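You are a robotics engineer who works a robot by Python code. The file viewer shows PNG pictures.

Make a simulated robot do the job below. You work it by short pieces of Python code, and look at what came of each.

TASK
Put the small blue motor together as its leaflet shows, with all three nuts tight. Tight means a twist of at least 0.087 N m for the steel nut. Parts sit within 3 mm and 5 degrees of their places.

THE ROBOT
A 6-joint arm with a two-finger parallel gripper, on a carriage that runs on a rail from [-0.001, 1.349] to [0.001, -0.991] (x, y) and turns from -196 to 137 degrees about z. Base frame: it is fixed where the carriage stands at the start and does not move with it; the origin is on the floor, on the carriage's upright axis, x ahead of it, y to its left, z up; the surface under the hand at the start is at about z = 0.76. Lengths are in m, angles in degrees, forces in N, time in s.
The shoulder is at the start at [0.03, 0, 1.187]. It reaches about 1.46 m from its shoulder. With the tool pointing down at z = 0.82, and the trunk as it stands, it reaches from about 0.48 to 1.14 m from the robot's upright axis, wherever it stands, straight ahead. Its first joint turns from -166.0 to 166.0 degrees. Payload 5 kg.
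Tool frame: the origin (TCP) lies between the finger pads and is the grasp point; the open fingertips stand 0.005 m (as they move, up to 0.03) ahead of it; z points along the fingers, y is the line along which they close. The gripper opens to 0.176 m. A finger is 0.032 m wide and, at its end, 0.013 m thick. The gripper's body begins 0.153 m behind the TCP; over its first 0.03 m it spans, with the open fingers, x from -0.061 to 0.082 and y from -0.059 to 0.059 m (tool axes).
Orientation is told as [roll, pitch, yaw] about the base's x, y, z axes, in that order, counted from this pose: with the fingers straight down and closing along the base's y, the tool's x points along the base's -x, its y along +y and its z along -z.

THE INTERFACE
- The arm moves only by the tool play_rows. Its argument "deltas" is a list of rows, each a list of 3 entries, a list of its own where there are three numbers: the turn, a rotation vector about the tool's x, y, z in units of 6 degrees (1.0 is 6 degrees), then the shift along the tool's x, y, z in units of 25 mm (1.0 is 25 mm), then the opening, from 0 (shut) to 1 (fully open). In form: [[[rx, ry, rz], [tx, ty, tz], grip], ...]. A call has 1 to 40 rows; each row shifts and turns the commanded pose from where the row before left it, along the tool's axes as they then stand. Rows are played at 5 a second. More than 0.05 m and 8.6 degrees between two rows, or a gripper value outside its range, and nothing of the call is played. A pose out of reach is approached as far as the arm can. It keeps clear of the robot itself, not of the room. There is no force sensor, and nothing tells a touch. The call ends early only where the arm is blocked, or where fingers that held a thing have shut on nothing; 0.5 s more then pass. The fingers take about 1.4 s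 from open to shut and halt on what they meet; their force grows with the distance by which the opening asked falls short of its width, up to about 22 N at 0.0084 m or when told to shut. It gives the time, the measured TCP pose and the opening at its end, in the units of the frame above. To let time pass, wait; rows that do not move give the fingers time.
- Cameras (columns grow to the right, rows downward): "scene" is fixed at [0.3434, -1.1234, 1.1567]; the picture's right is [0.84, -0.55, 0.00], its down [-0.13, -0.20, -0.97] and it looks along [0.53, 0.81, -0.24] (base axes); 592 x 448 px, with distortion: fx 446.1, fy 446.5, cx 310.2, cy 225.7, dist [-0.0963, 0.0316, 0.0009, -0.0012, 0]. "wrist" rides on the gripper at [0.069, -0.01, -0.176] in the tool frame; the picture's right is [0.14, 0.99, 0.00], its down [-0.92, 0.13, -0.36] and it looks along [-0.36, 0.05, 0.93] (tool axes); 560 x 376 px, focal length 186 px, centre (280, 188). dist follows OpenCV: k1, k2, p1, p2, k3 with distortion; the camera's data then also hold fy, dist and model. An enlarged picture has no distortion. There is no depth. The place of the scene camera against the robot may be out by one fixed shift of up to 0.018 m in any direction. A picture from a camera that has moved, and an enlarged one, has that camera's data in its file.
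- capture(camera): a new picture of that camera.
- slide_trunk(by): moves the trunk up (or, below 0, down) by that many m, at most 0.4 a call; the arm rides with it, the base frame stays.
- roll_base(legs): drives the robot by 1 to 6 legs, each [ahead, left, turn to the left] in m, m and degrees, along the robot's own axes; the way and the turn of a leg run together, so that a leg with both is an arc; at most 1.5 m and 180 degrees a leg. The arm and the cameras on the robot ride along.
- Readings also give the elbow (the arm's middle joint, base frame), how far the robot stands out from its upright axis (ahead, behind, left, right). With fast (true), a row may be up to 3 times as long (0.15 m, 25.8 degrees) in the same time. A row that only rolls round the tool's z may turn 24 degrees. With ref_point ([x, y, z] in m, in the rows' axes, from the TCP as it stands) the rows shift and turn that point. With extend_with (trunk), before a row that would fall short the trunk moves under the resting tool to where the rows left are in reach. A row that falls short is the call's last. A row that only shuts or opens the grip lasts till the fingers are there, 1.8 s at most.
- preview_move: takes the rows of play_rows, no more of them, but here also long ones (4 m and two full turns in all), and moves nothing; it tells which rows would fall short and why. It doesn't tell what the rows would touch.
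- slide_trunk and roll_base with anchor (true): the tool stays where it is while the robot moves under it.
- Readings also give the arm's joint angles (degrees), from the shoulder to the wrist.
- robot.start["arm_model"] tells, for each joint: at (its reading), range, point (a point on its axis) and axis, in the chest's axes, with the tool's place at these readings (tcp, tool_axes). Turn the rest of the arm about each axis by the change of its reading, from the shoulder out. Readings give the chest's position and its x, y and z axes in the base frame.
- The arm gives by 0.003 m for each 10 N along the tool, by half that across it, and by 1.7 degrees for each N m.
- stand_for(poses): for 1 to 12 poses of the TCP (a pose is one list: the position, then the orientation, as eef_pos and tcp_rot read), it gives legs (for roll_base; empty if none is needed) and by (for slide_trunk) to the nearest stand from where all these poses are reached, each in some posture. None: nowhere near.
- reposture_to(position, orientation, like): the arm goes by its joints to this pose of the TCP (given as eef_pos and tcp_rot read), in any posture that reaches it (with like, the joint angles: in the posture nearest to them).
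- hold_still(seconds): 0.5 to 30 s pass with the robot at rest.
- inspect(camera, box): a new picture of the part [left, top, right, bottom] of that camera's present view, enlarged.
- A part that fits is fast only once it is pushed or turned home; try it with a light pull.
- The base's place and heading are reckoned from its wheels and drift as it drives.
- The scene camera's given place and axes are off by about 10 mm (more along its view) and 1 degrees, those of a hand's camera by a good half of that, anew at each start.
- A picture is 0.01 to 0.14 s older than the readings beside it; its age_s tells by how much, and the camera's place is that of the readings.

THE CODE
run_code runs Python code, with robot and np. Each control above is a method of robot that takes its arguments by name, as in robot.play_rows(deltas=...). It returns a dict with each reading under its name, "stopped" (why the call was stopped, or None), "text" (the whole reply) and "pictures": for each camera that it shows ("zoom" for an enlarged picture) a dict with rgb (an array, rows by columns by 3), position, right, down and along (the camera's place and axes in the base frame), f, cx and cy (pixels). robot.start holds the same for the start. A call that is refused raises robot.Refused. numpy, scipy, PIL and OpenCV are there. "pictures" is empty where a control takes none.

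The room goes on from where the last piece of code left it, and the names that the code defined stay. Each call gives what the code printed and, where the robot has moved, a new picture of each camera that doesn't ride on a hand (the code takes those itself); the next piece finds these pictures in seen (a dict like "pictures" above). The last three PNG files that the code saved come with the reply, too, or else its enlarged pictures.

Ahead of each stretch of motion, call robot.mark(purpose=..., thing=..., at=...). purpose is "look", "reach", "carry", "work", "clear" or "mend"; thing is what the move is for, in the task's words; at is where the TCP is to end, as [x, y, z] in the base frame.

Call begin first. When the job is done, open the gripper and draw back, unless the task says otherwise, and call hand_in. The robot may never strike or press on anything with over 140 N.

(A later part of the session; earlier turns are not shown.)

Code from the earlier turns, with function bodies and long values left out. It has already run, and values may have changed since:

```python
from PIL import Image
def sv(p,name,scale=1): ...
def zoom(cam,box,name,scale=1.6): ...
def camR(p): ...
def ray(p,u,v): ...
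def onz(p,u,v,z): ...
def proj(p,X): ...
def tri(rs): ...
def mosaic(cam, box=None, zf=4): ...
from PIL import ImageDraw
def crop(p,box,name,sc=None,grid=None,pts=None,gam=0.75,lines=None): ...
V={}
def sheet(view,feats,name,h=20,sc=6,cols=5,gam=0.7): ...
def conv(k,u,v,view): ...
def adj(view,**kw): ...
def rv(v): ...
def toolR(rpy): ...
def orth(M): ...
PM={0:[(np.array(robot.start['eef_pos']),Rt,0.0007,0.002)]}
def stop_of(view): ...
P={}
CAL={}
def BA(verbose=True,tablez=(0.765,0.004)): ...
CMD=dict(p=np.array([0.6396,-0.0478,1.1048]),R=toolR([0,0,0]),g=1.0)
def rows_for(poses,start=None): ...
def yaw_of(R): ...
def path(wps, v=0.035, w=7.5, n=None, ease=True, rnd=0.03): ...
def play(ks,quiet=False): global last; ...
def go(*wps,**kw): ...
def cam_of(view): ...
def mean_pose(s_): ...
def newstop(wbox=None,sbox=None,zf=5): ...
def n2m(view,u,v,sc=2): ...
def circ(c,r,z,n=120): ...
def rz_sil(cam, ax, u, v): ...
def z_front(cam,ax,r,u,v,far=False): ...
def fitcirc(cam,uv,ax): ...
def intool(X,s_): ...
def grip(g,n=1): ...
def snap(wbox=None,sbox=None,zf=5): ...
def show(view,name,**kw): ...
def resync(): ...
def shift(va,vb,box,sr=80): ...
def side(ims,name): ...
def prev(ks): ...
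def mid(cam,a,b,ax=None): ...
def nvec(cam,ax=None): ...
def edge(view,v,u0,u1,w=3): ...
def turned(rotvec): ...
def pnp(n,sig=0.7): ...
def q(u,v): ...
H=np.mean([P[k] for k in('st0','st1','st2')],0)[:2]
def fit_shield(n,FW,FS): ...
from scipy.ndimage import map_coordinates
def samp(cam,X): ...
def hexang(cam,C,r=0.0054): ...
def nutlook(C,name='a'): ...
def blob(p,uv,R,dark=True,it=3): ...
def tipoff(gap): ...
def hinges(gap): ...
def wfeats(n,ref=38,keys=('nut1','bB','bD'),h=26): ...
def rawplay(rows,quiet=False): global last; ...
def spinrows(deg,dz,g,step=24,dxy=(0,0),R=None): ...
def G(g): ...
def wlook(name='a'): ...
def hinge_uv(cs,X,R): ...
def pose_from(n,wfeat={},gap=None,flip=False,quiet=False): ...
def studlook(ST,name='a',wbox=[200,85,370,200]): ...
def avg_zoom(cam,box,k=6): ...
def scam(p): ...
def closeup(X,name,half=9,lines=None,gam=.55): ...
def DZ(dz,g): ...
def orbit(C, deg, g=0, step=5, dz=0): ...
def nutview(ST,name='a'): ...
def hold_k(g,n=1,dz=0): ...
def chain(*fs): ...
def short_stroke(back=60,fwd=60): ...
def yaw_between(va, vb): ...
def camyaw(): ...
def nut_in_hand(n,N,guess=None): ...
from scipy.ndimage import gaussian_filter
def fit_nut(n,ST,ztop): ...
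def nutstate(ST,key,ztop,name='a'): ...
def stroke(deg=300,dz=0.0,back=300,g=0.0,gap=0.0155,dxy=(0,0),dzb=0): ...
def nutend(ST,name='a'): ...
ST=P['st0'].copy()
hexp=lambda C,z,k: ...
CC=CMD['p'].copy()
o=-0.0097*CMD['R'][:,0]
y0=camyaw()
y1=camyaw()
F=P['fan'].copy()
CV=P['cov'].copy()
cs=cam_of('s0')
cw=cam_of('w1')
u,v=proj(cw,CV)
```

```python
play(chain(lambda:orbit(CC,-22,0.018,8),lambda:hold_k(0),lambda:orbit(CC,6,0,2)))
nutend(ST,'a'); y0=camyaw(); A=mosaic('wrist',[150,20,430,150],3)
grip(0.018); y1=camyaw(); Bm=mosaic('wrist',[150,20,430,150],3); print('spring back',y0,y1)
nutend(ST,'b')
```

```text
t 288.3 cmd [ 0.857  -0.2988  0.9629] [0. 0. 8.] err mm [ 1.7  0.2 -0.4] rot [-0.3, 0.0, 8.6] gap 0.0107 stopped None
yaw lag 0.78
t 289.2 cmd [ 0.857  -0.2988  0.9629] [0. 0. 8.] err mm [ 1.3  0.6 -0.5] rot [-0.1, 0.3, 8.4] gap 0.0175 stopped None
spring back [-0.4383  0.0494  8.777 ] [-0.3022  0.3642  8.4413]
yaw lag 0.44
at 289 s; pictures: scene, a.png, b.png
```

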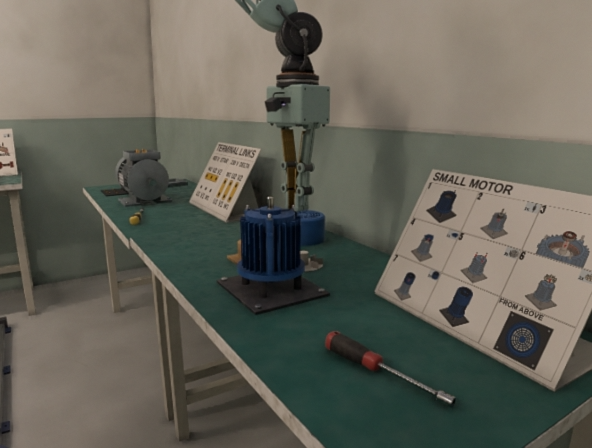

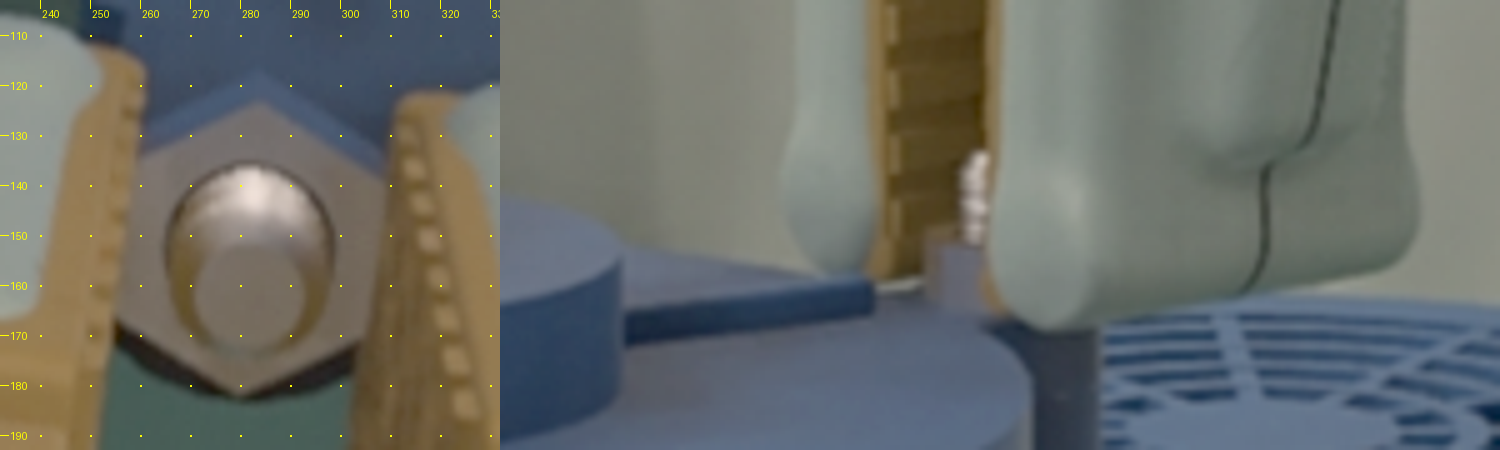

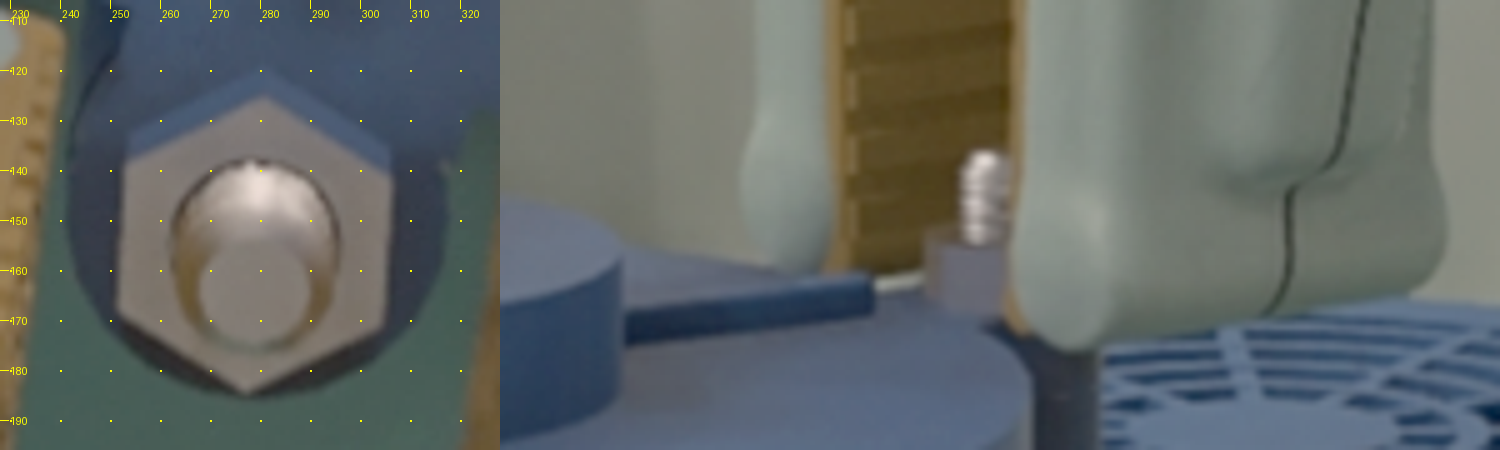

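```python
p=CMD['p'].copy()
robot.mark(purpose='reach',thing='fan',at=[F[0],F[1],0.81])
go(([p[0]+0.003,p[1],0.995],10,0.022),([F[0],F[1],0.975],38,0.044),([F[0],F[1],0.86],62,0.044),([F[0]-0.0004,F[1],0.8115],62,0.044),rnd=0.02,v=0.03,w=8.4)
n=snap([190,80,380,240],[280,215,345,280]); pose_from(n)
cw=cam_of(f'w{n}'); cs=cam_of(f's{n}')
show(f'w{n}','a',lines=[proj(cw,circ(F,.0115,F[2])),proj(cw,circ(F,.05,.7617))]); show(f's{n}','b'); print(intool(F,n))
closeup(np.r_[H,.945],'c',half=22);
```

```text
t 292.4 cmd [ 0.9362 -0.2019  0.8115] [ 0.  0. 62.] err mm [ 2.2  1.2 -1.8] rot [0.0, 0.2, 62.4] gap 0.0443 stopped None
stop 88 cmd [ 0.9362 -0.2019  0.8115] read [0.9384, -0.2007, 0.8097] [0.0, 0.2, 62.4] via cam [ 0.9369 -0.2012  0.8115] [-0.1012  0.3284 62.4317]
pose 88 [ 0.9371 -0.2008  0.8105] err mm [ 0.96  1.11 -1.03] [-0.07  0.19 62.35] tip z 0.7807 res [-0.  -0.4  0.1  0.4]
[ 0.0012 -0.      0.0159]
at 292 s; pictures: scene, a.png, b.png, c.png
```

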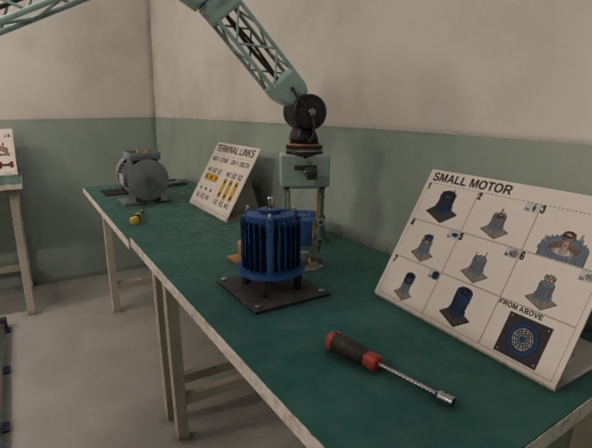

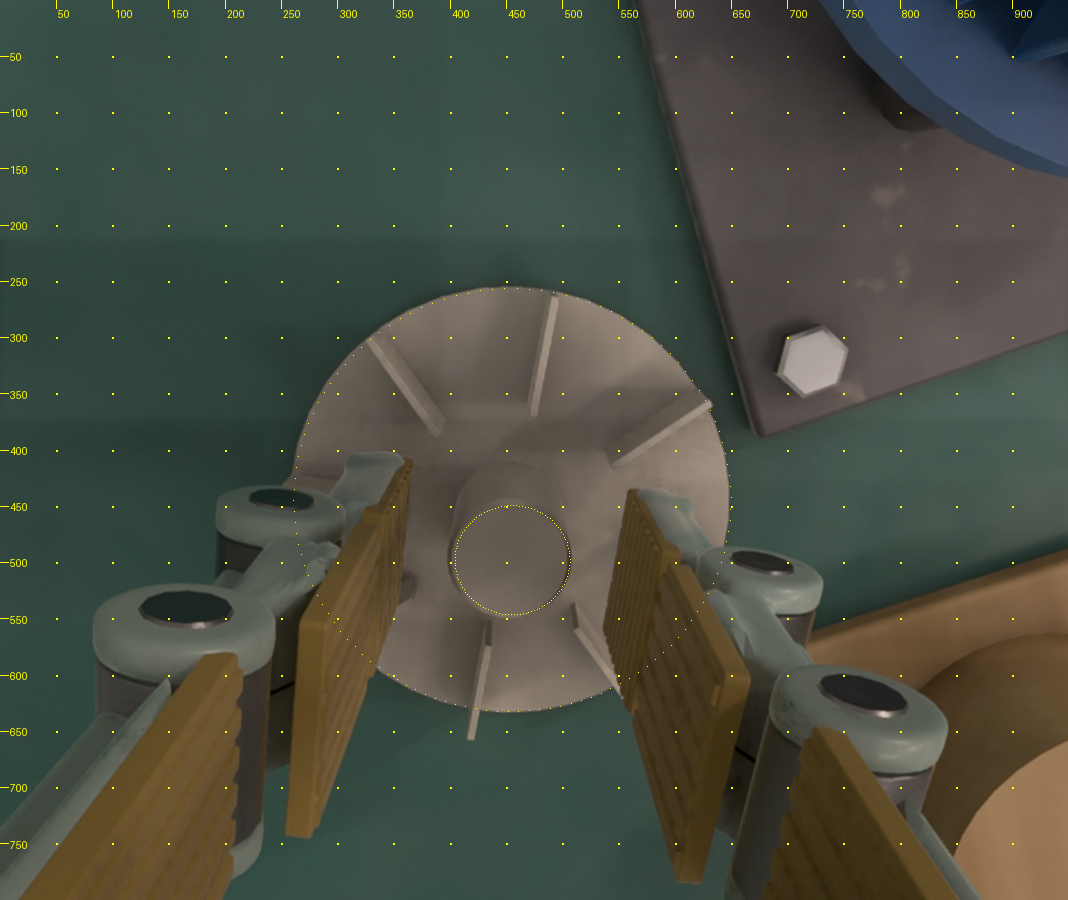

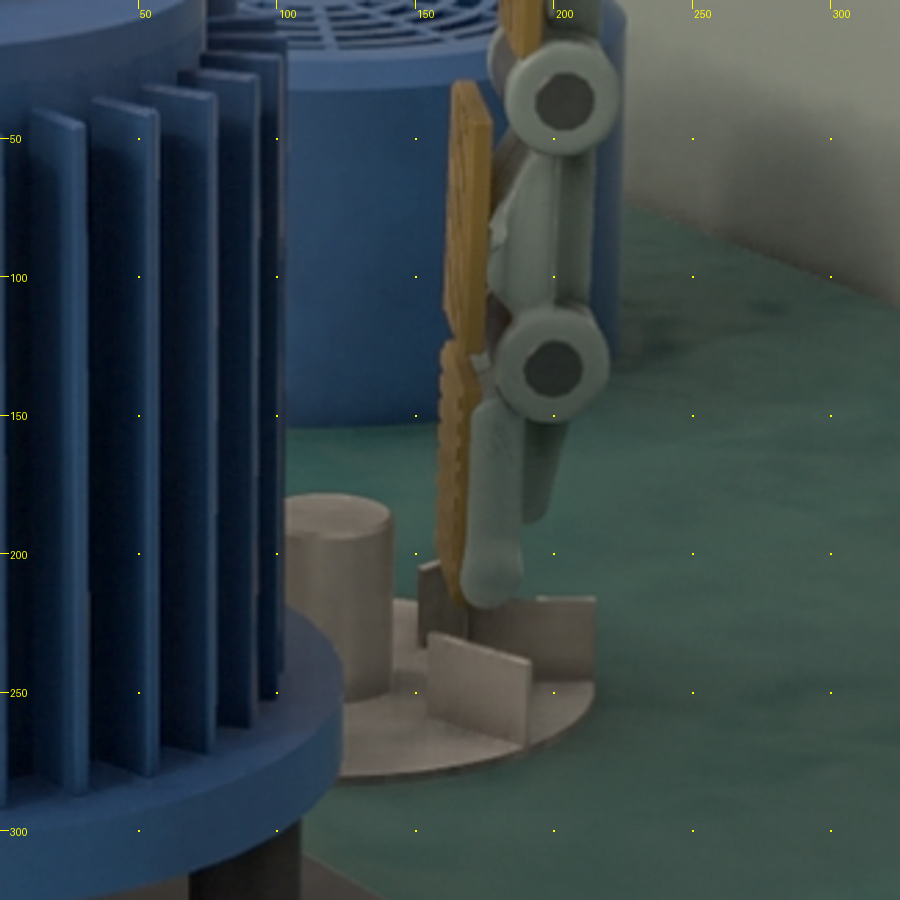

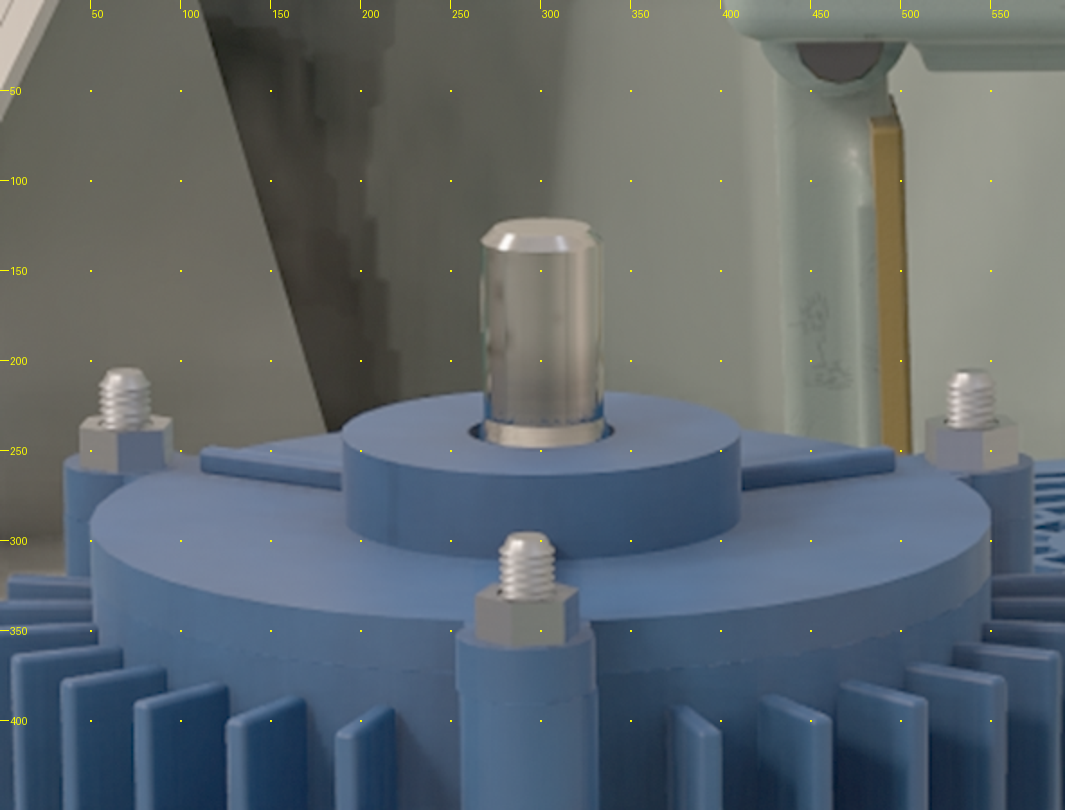

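```python
ims=[]
for v in V:
    if v[0]=='w' and stop_of(v) in PM and stop_of(v)>35:
        c=cam_of(v); u,w_=proj(c,np.r_[H,.96]); h_,W_=c['rgb'].shape[:2]
        if 50<u<W_-50 and 50<w_<h_-50:
            im=crop(c,[u-90,w_-90,u+90,w_+90],None,sc=1.6,gam=.6); ImageDraw.Draw(im).text((2,2),v+' %.0f'%yaw_of(mean_pose(stop_of(v))[1])[2],fill='yellow'); ims.append(im)
print(len(ims)); o=Image.new('RGB',(5*290,((len(ims)+4)//5)*290))
for i,im in enumerate(ims): o.paste(im,((i%5)*290,(i//5)*290))
o.save('a.png')
p=closeup(np.r_[H,.957],None,half=6); u,v=proj(p,np.r_[H,.957]); crop(p,[u-80,v-100,u+80,v+100],'b',sc=4,grid=20)
```

```text
20
at 292 s; pictures: a.png, b.png
```

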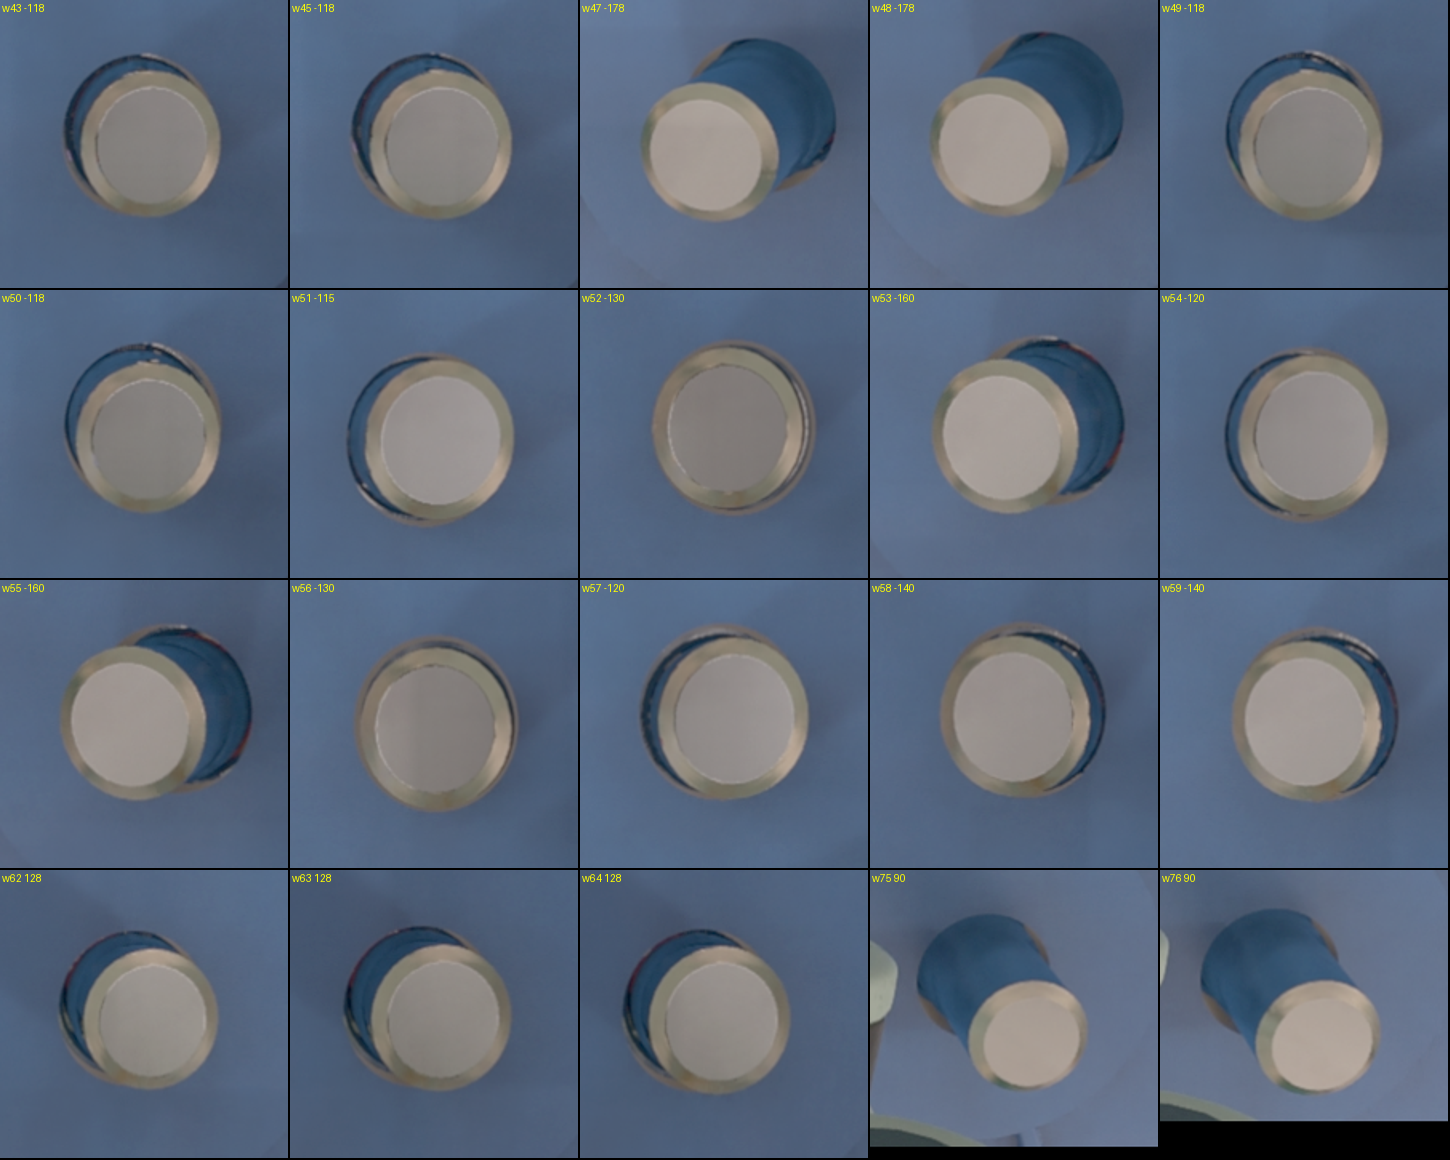

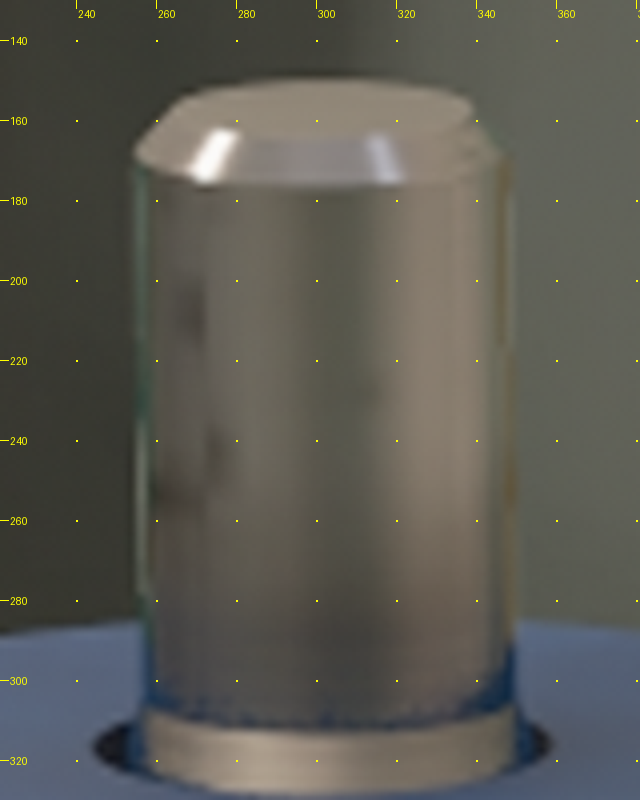

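```python
grip(0)
robot.mark(purpose='carry',thing='fan',at=[H[0],H[1],0.997])
p=CMD['p'].copy(); o=(toolR([0,0,62])@[0.0012,0,0])[:2]; T=H-o-[0.0007,0.0007]
go(([p[0],p[1],1.045],62,0),([T[0],T[1],1.045],62,0),([T[0],T[1],1.0245],62,0),rnd=0.05,v=0.03)
n=snap([190,70,380,220],[230,145,315,225]); pose_from(n,quiet=True); pose_from(n,wfeats(n,keys=('bB','bD')))
cw=cam_of(f'w{n}'); cs=cam_of(f's{n}')
def fit_disc(n,C0,r,search=0.004,zs=(0,),mask=None):
    cw=cam_of(f'w{n}'); im=gaussian_filter(np.log(cw['rgb'].astype(float)+8),(0.8,0.8,0)); t,R=CAL['pose'][n]
    def S(X):
        uv=proj(cw,X); return np.stack([map_coordinates(im[...,c],[uv[...,1]-.5,uv[...,0]-.5],order=1) for c in range(3)],-1)
    a=np.linspace(0,2*np.pi,90,endpoint=False); U=np.c_[np.cos(a),np.sin(a),0*a]
    g=np.arange(-search,search,0.0001); D=np.stack(np.meshgrid(g,g,[0]),-1).reshape(-1,1,3); best=(0,)
    for r_ in np.atleast_1d(r):
        sc=np.clip(np.linalg.norm(S(C0+D+U*(r_-.0003))-S(C0+D+U*(r_+.0003)),axis=-1),0,.8).mean(1)
        if sc.max()>best[0]: best=(sc.max(),C0+D[sc.argmax(),0],r_)
    return best
t,R=CAL['pose'][n]; b=fit_disc(n,np.r_[H,t[2]-0.0488],[.0496,.0498,.05,.0502,.0504]); print(b,(b[1][:2]-H)*1000)
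show(f'w{n}','a',lines=[proj(cw,circ(b[1],b[2],b[1][2]))]); show(f's{n}','b',lines=[proj(cs,circ(b[1],b[2],b[1][2]))])
```

```text
t 293.5 cmd [ 0.9362 -0.2019  0.8115] [ 0.  0. 62.] err mm [ 2.   1.2 -1.3] rot [0.0, 0.2, 62.4] gap 0.0246 stopped None
t 297.4 cmd [ 0.7897 -0.3002  1.0245] [ 0.  0. 62.] err mm [1.6 1.5 0.1] rot [0.2, 0.1, 62.4] gap 0.0246 stopped None
stop 89 cmd [ 0.7897 -0.3002  1.0245] read [0.7913, -0.2987, 1.0246] [0.2, 0.1, 62.4] via cam [ 0.7897 -0.3004  1.0251] [ 0.0604  0.1271 62.522 ]
pose 89 [ 0.7902 -0.2996  1.0238] err mm [ 0.44  0.62 -0.71] [ 0.18  0.14 62.37] tip z 0.9947 res [-0.9  0.1  0.9 -0.1  0.1 -0.2 -0.   0.1]
(np.float64(0.4724867425731535), array([ 0.7897, -0.3008,  0.975 ]), np.float64(0.0502)) [-0.2 -0.2]
at 297 s; pictures: scene, a.png, b.png
```

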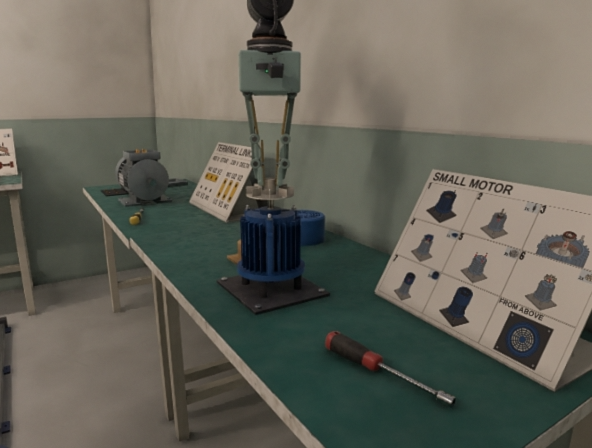

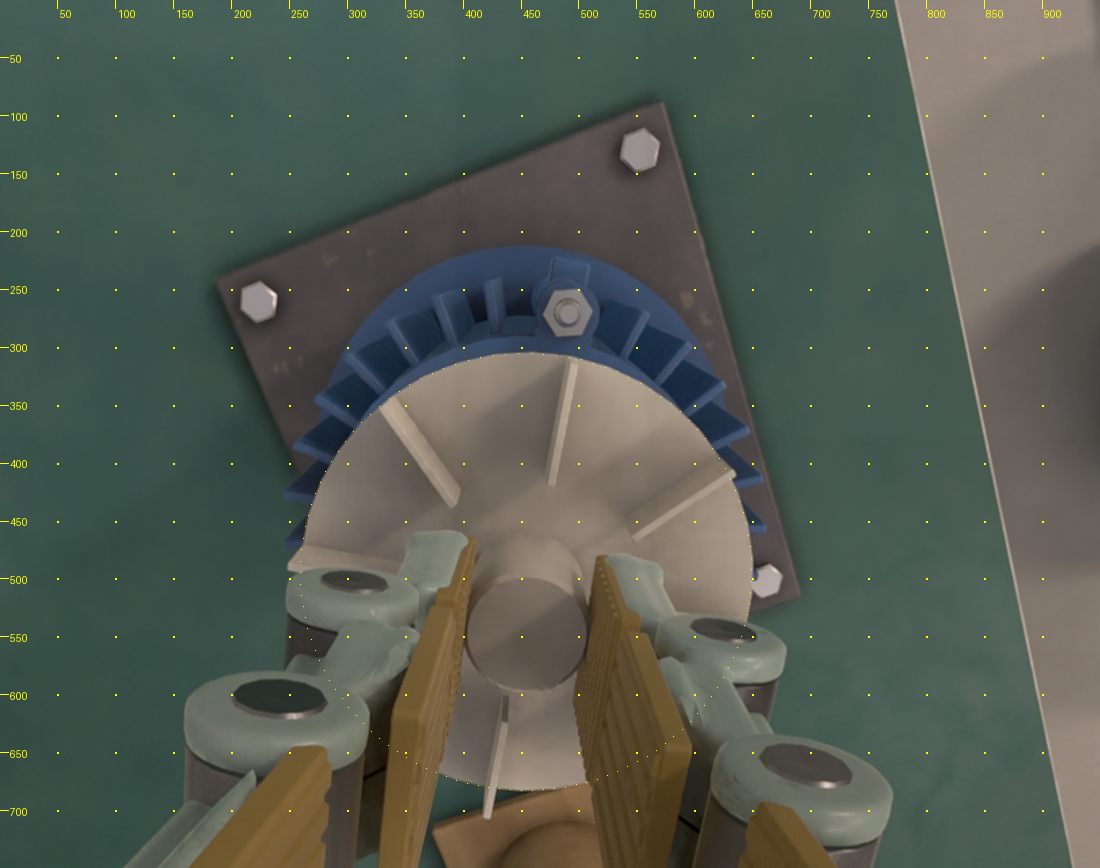

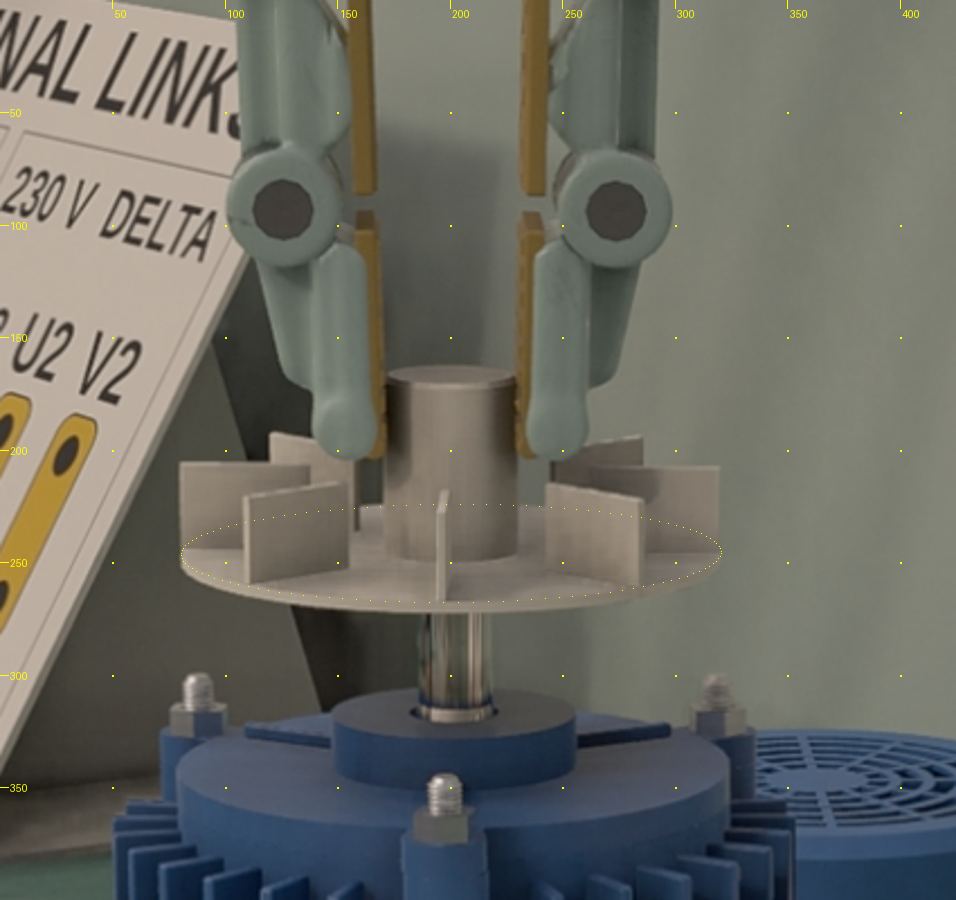

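```python
p=CMD['p']+[0.0003,0,0]
go((p+[0,0,-0.026],None,0),v=0.005); print(last['chest axes'])
def fanlook(name='a'):
    n=snap([190,70,380,220],[230,160,315,235]); t,R=pose_from(n); cs=cam_of(f's{n}')
    u,v=proj(cs,np.r_[H,t[2]-.0159]); g=V[f's{n}']['rgb'][int(v)-14:int(v)+8,int(u)-4:int(u)+4].astype(float).mean((1,2)); d=np.diff(g); i=d.argmax(); vv=int(v)-14+i+1+(d[i-1]-d[i+1])/(2*(d[i-1]-2*d[i]+d[i+1]))
    print('fan top',z_front(cs,H,.0115,u,vv,far=True),'in hand',shift('w89',f'w{n}',[320,300,560,440],20))
    show(f's{n}',name); return n
n=fanlook()
```

```text
t 299.2 cmd [ 0.79   -0.3002  0.9985] [ 0.  0. 62.] err mm [1.4 0.1 0.8] rot [0.3, 0.1, 62.2] gap 0.0246 stopped None
[[1.0, 0.0001, 0.0], [-0.0001, 1.0, 0.0], [0.0, 0.0, 1.0]]
stop 90 cmd [ 0.79   -0.3002  0.9985] read [0.7914, -0.3001, 0.9993] [0.3, 0.1, 62.2] via cam [ 0.7919 -0.3005  1.0002] [ 0.1653  0.0771 62.3745]
pose 90 [ 0.7912 -0.2994  0.9992] err mm [1.19 0.87 0.71] [ 0.24  0.08 62.19] tip z 0.9701 res [-0.8  0.1  0.9 -0.1]
fan top 0.9797 in hand [0.1088 0.1655 0.9809]
at 299 s; pictures: scene, a.png
```

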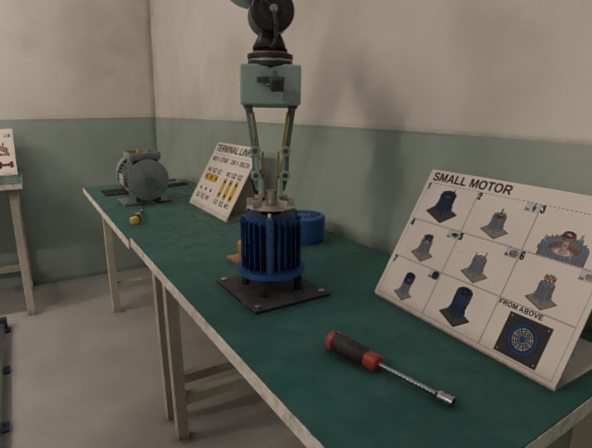

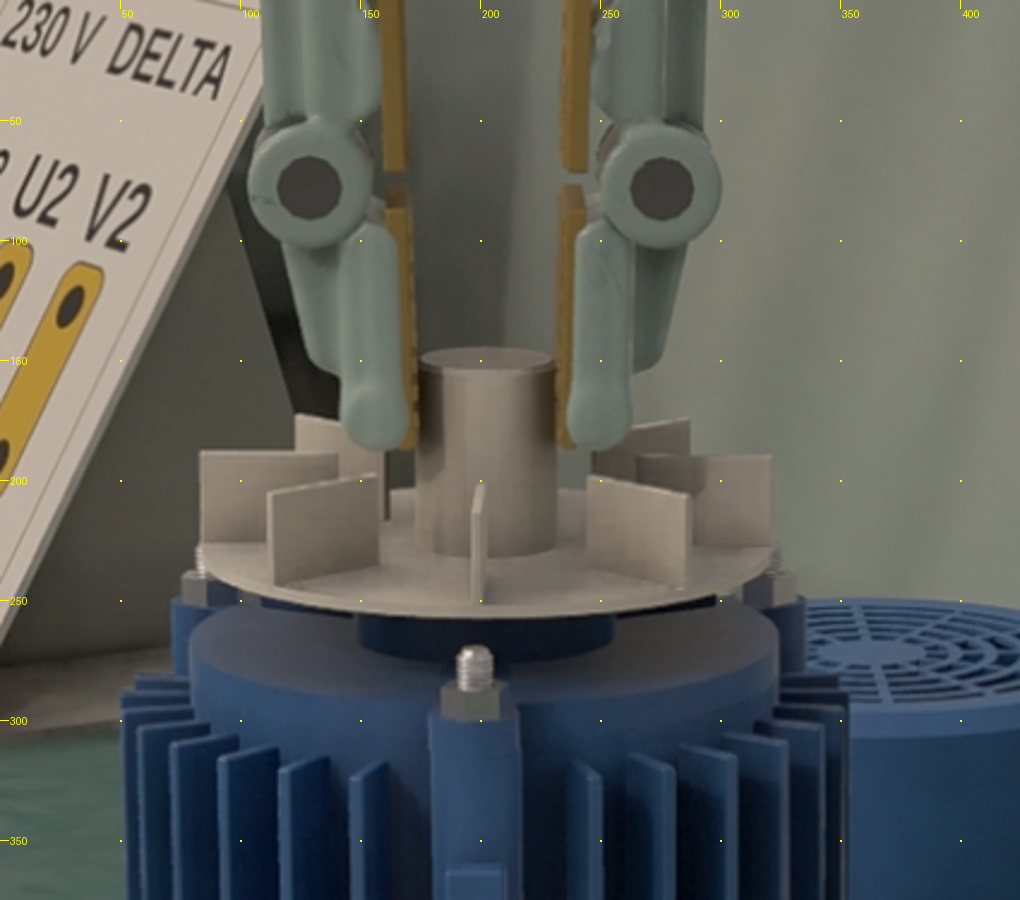

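```python
def fanlook(name='a'):
    n=snap([190,70,380,220],[230,160,315,235]); t,R=pose_from(n)
    print('fan moved px',shift('s90',f's{n}',[105,195,295,248],15),'in hand',shift('w89',f'w{n}',[320,300,560,440],20),last['chest axes'][0])
    show(f's{n}',name); return n
robot.mark(purpose='work',thing='fan',at=(CMD['p']+[0,0,-0.005]).tolist())
go((CMD['p']+[0,0,-0.005],None,0),n=5)
n=fanlook()
```

```text
t 300.3 cmd [ 0.79   -0.3002  0.9935] [ 0.  0. 62.] err mm [1.  0.1 3.2] rot [0.1, 0.1, 62.4] gap 0.0246 stopped None
stop 91 cmd [ 0.79   -0.3002  0.9935] read [0.791, -0.3001, 0.9967] [0.1, 0.1, 62.4] via cam [ 0.7907 -0.2998  0.9984] [ 0.0548 -0.0282 62.4122]
pose 91 [ 0.7909 -0.2991  0.9974] err mm [0.83 1.14 3.94] [ 0.08  0.07 62.33] tip z 0.9683 res [-0.8  0.1  0.8  0. ]
fan moved px [-0.3799  3.9843  0.9624] in hand [0.0416 0.047  0.9839] [1.0, 0.0002, 0.0003]
at 300 s; pictures: scene, a.png
```

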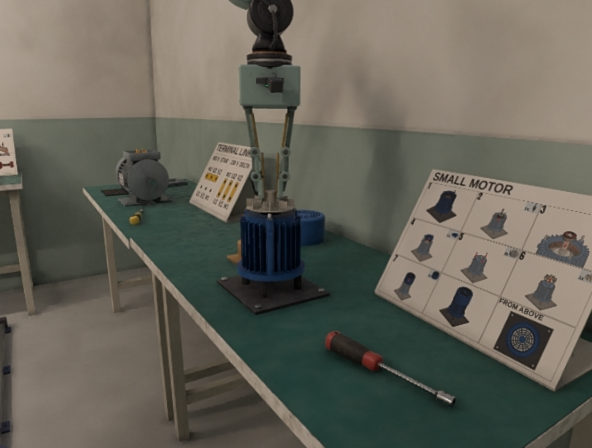

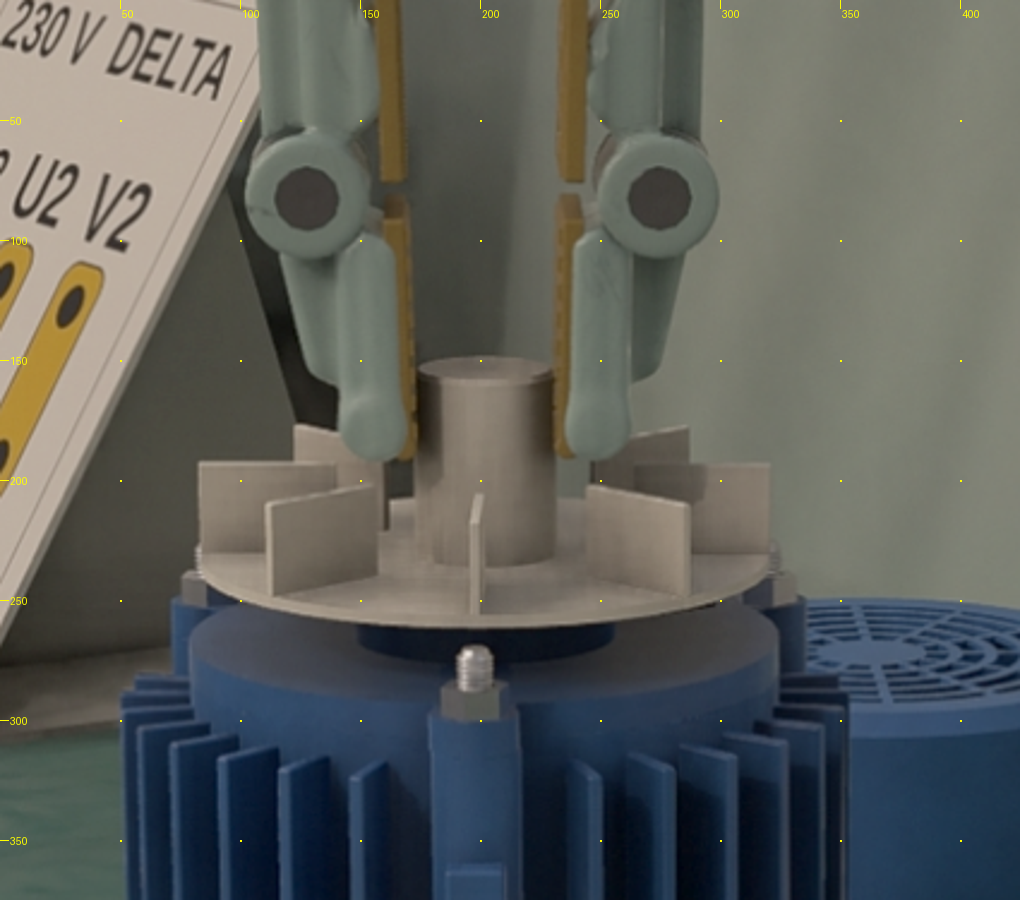

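```python
go((CMD['p']+[0,0,-0.0025],None,0),n=3)
n=fanlook('a'); zc=CAL['pose'][n][0][2]
go(([CMD['p'][0],CMD['p'][1],zc+0.0007+0.0010],None,0),n=4)
n=fanlook('b')
```

```text
t 301.0 cmd [ 0.79   -0.3002  0.991 ] [ 0.  0. 62.] err mm [1.  0.1 5.7] rot [0.1, 0.1, 62.4] gap 0.0246 stopped None
stop 92 cmd [ 0.79   -0.3002  0.991 ] read [0.791, -0.3001, 0.9967] [0.1, 0.1, 62.4] via cam [ 0.7907 -0.2999  0.9985] [ 0.0568 -0.0627 62.4092]
pose 92 [ 0.7909 -0.299   0.9974] err mm [0.86 1.23 6.4 ] [ 0.08  0.06 62.33] tip z 0.9683 res [-0.8  0.1  0.8  0. ]
fan moved px [-0.4064  4.0143  0.9602] in hand [0.0688 0.0694 0.981 ] [1.0, 0.0001, 0.0005]
t 301.9 cmd [ 0.79   -0.3002  0.9991] [ 0.  0. 62.] err mm [ 0.9  0.  -2.4] rot [0.1, 0.1, 62.4] gap 0.0246 stopped None
stop 93 cmd [ 0.79   -0.3002  0.9991] read [0.7909, -0.3002, 0.9967] [0.1, 0.1, 62.4] via cam [ 0.7907 -0.2999  0.9984] [ 0.0559 -0.0917 62.4102]
pose 93 [ 0.7907 -0.2994  0.9975] err mm [ 0.69  0.87 -1.61] [ 0.08  0.05 62.33] tip z 0.9684 res [-0.8  0.1  0.8 -0.1]
fan moved px [-0.4044  3.9991  0.9603] in hand [0.0439 0.0368 0.985 ] [1.0, 0.0, -0.0001]
at 302 s; pictures: scene, a.png, b.png
```

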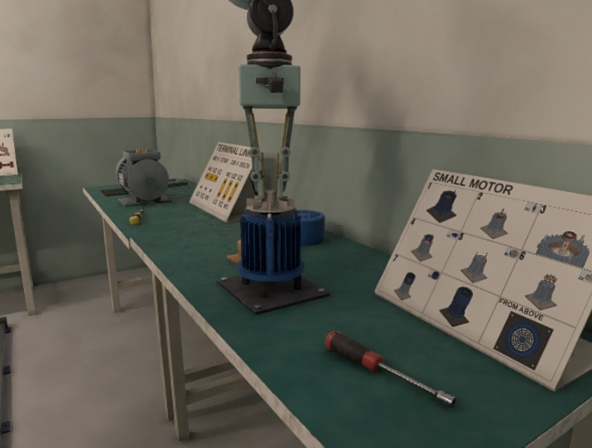

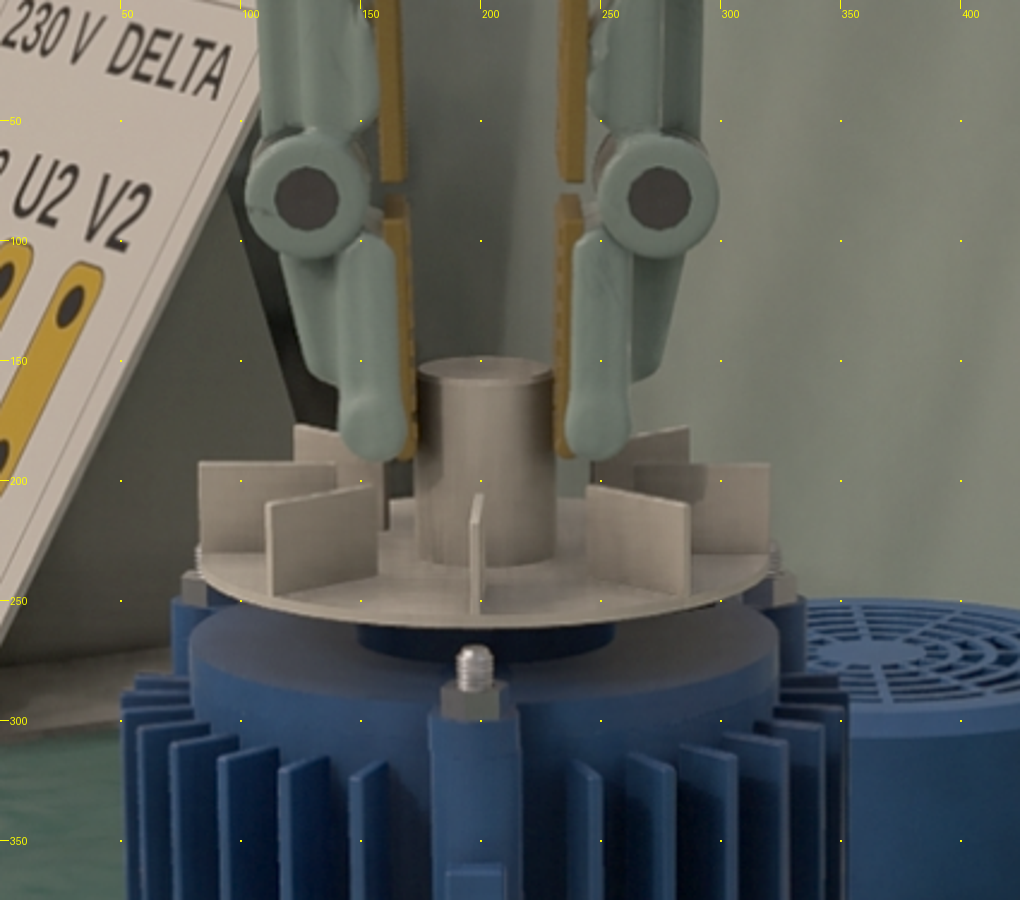

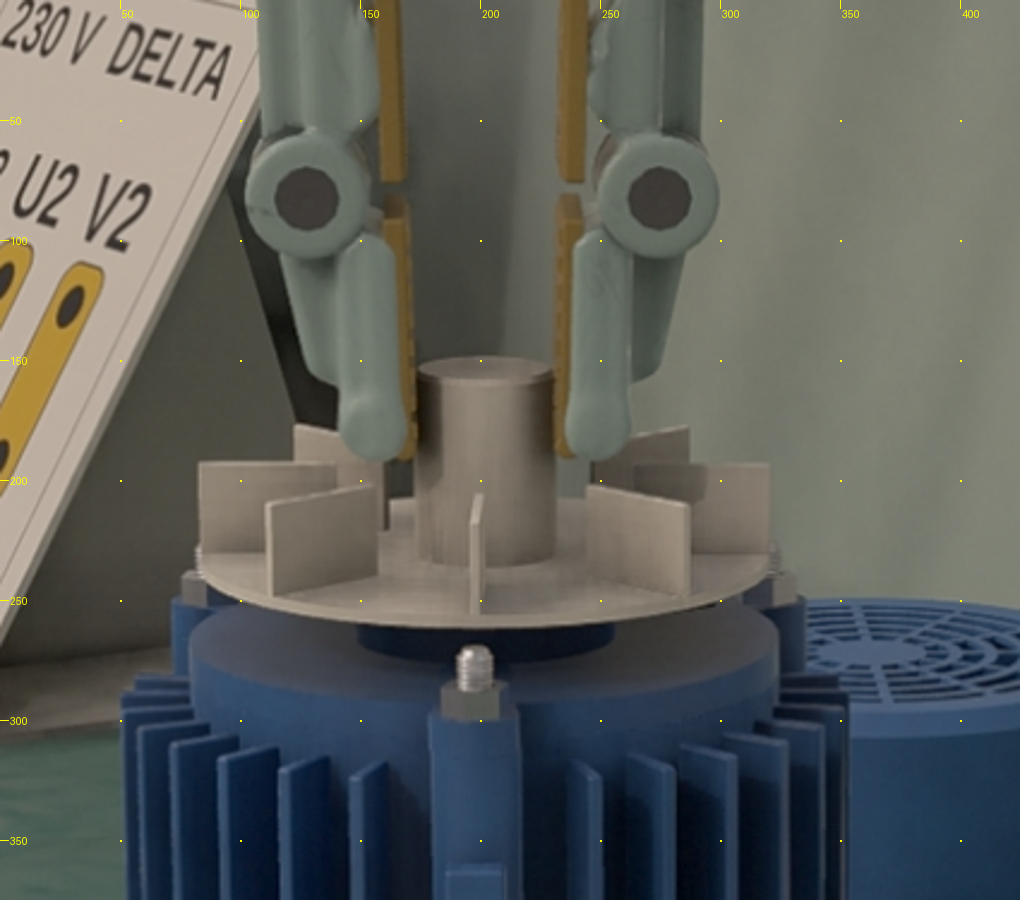

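```python
cw=cam_of('w0'); print('table far edge',onz(cw,1000,1027,.76),onz(cw,1745,1076,.76))
z0=last['eef_pos'][2]; robot.mark(purpose='clear',thing='fan',at=[H[0],H[1],1.03])
grip(0.036); n=snap(None,[230,160,315,235]); pose_from(n); print('fan',shift('s93',f's{n}',[105,200,295,252],15))
p=CMD['p'].copy()
ks=path([([p[0],p[1],1.045],60,0.05),([CV[0]-0.02,CV[1]-0.02,0.96],4,0.17),([CV[0]-0.001,CV[1]-0.0007,0.89],0,0.17),([CV[0]-0.001,CV[1]-0.0007,0.828],0,0.17)],rnd=0.025,v=0.035)
print(prev(ks))
```

```text
table far edge [ 1.2134 -0.2814  0.76  ] [1.1842 0.2967 0.76  ]
t 302.7 cmd [ 0.79   -0.3002  0.9991] [ 0.  0. 62.] err mm [ 0.9 -1.8 -1.5] rot [0.1, 0.0, 62.4] gap 0.0358 stopped None
stop 94 cmd [ 0.79   -0.3002  0.9991] read [0.7909, -0.302, 0.9976] [0.1, 0.0, 62.4] via cam [ 0.7907 -0.3027  1.    ] [ 0.0199 -0.0682 62.4147]
pose 94 [ 0.7901 -0.3014  0.9987] err mm [ 0.06 -1.15 -0.35] [ 0.07 -0.01 62.33] tip z 0.9691 res [ 0.2 -0.  -0.1  0. ]
fan [-0.4276 -0.1233  0.9478]
every row is in reach
at 303 s; pictures: scene, 822_zoom.png
```

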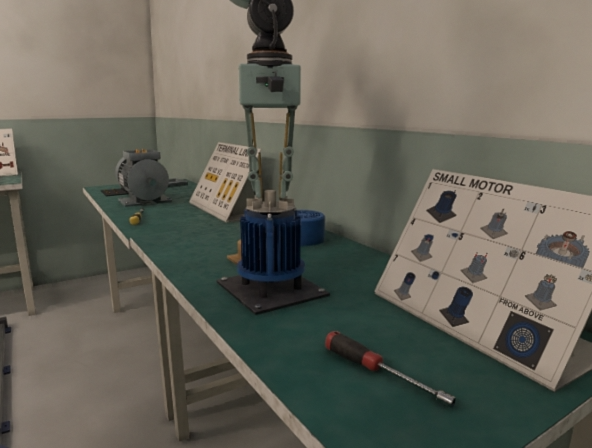

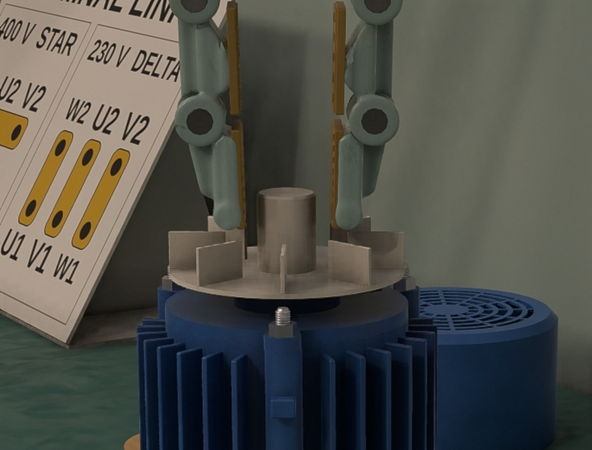

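```python
pc=closeup(np.r_[H,.957],None,half=6)
print('shoulder',z_front(pc,H,.0073,304,311.5),'shaft top',z_front(pc,H,.0055,301,165),'shield hub top',z_front(pc,H,.0075,304,329))
pc=closeup(np.r_[H,.955],'a',half=22,lines=[circ(H,.050,.9462,90),circ(H,.0115,.9812,30)])
cs=cam_of('s0'); print('lug top',z_front(cs,H,.0695,848.5,1163.5),z_front(cs,H,.065,848.5,1160))
robot.mark(purpose='reach',thing='fan cover',at=[CV[0],CV[1],0.828])
play(ks); print(last['joint angles'])
n=snap([170,80,400,260],[255,175,365,255],zf=4)
cw=cam_of(f'w{n}'); show(f'w{n}','b',lines=[proj(cw,circ(CV,.0695,CV[2]-.005)),proj(cw,circ(CV,.015,CV[2]))]); show(f's{n}','c')
```

```text
shoulder 0.9464 shaft top 0.9679 shield hub top 0.9438
lug top 0.9096 0.9098
t 307.0 cmd [ 1.0583 -0.0023  0.828 ] [0. 0. 0.] err mm [ 0.5  2.9 -3.4] rot [-0.1, 0.1, 0.5] gap 0.1686 stopped None
[0.0, 67.8, 0.0, 57.1, -0.1, 55.3, -0.4]
stop 95 cmd [ 1.0583 -0.0023  0.828 ] read [1.0588, 0.0006, 0.8246] [-0.1, 0.1, 0.5] via cam [ 1.056  -0.0012  0.8279] [-0.1352  0.2921  0.5064]
at 307 s; pictures: scene, a.png, b.png, c.png
```

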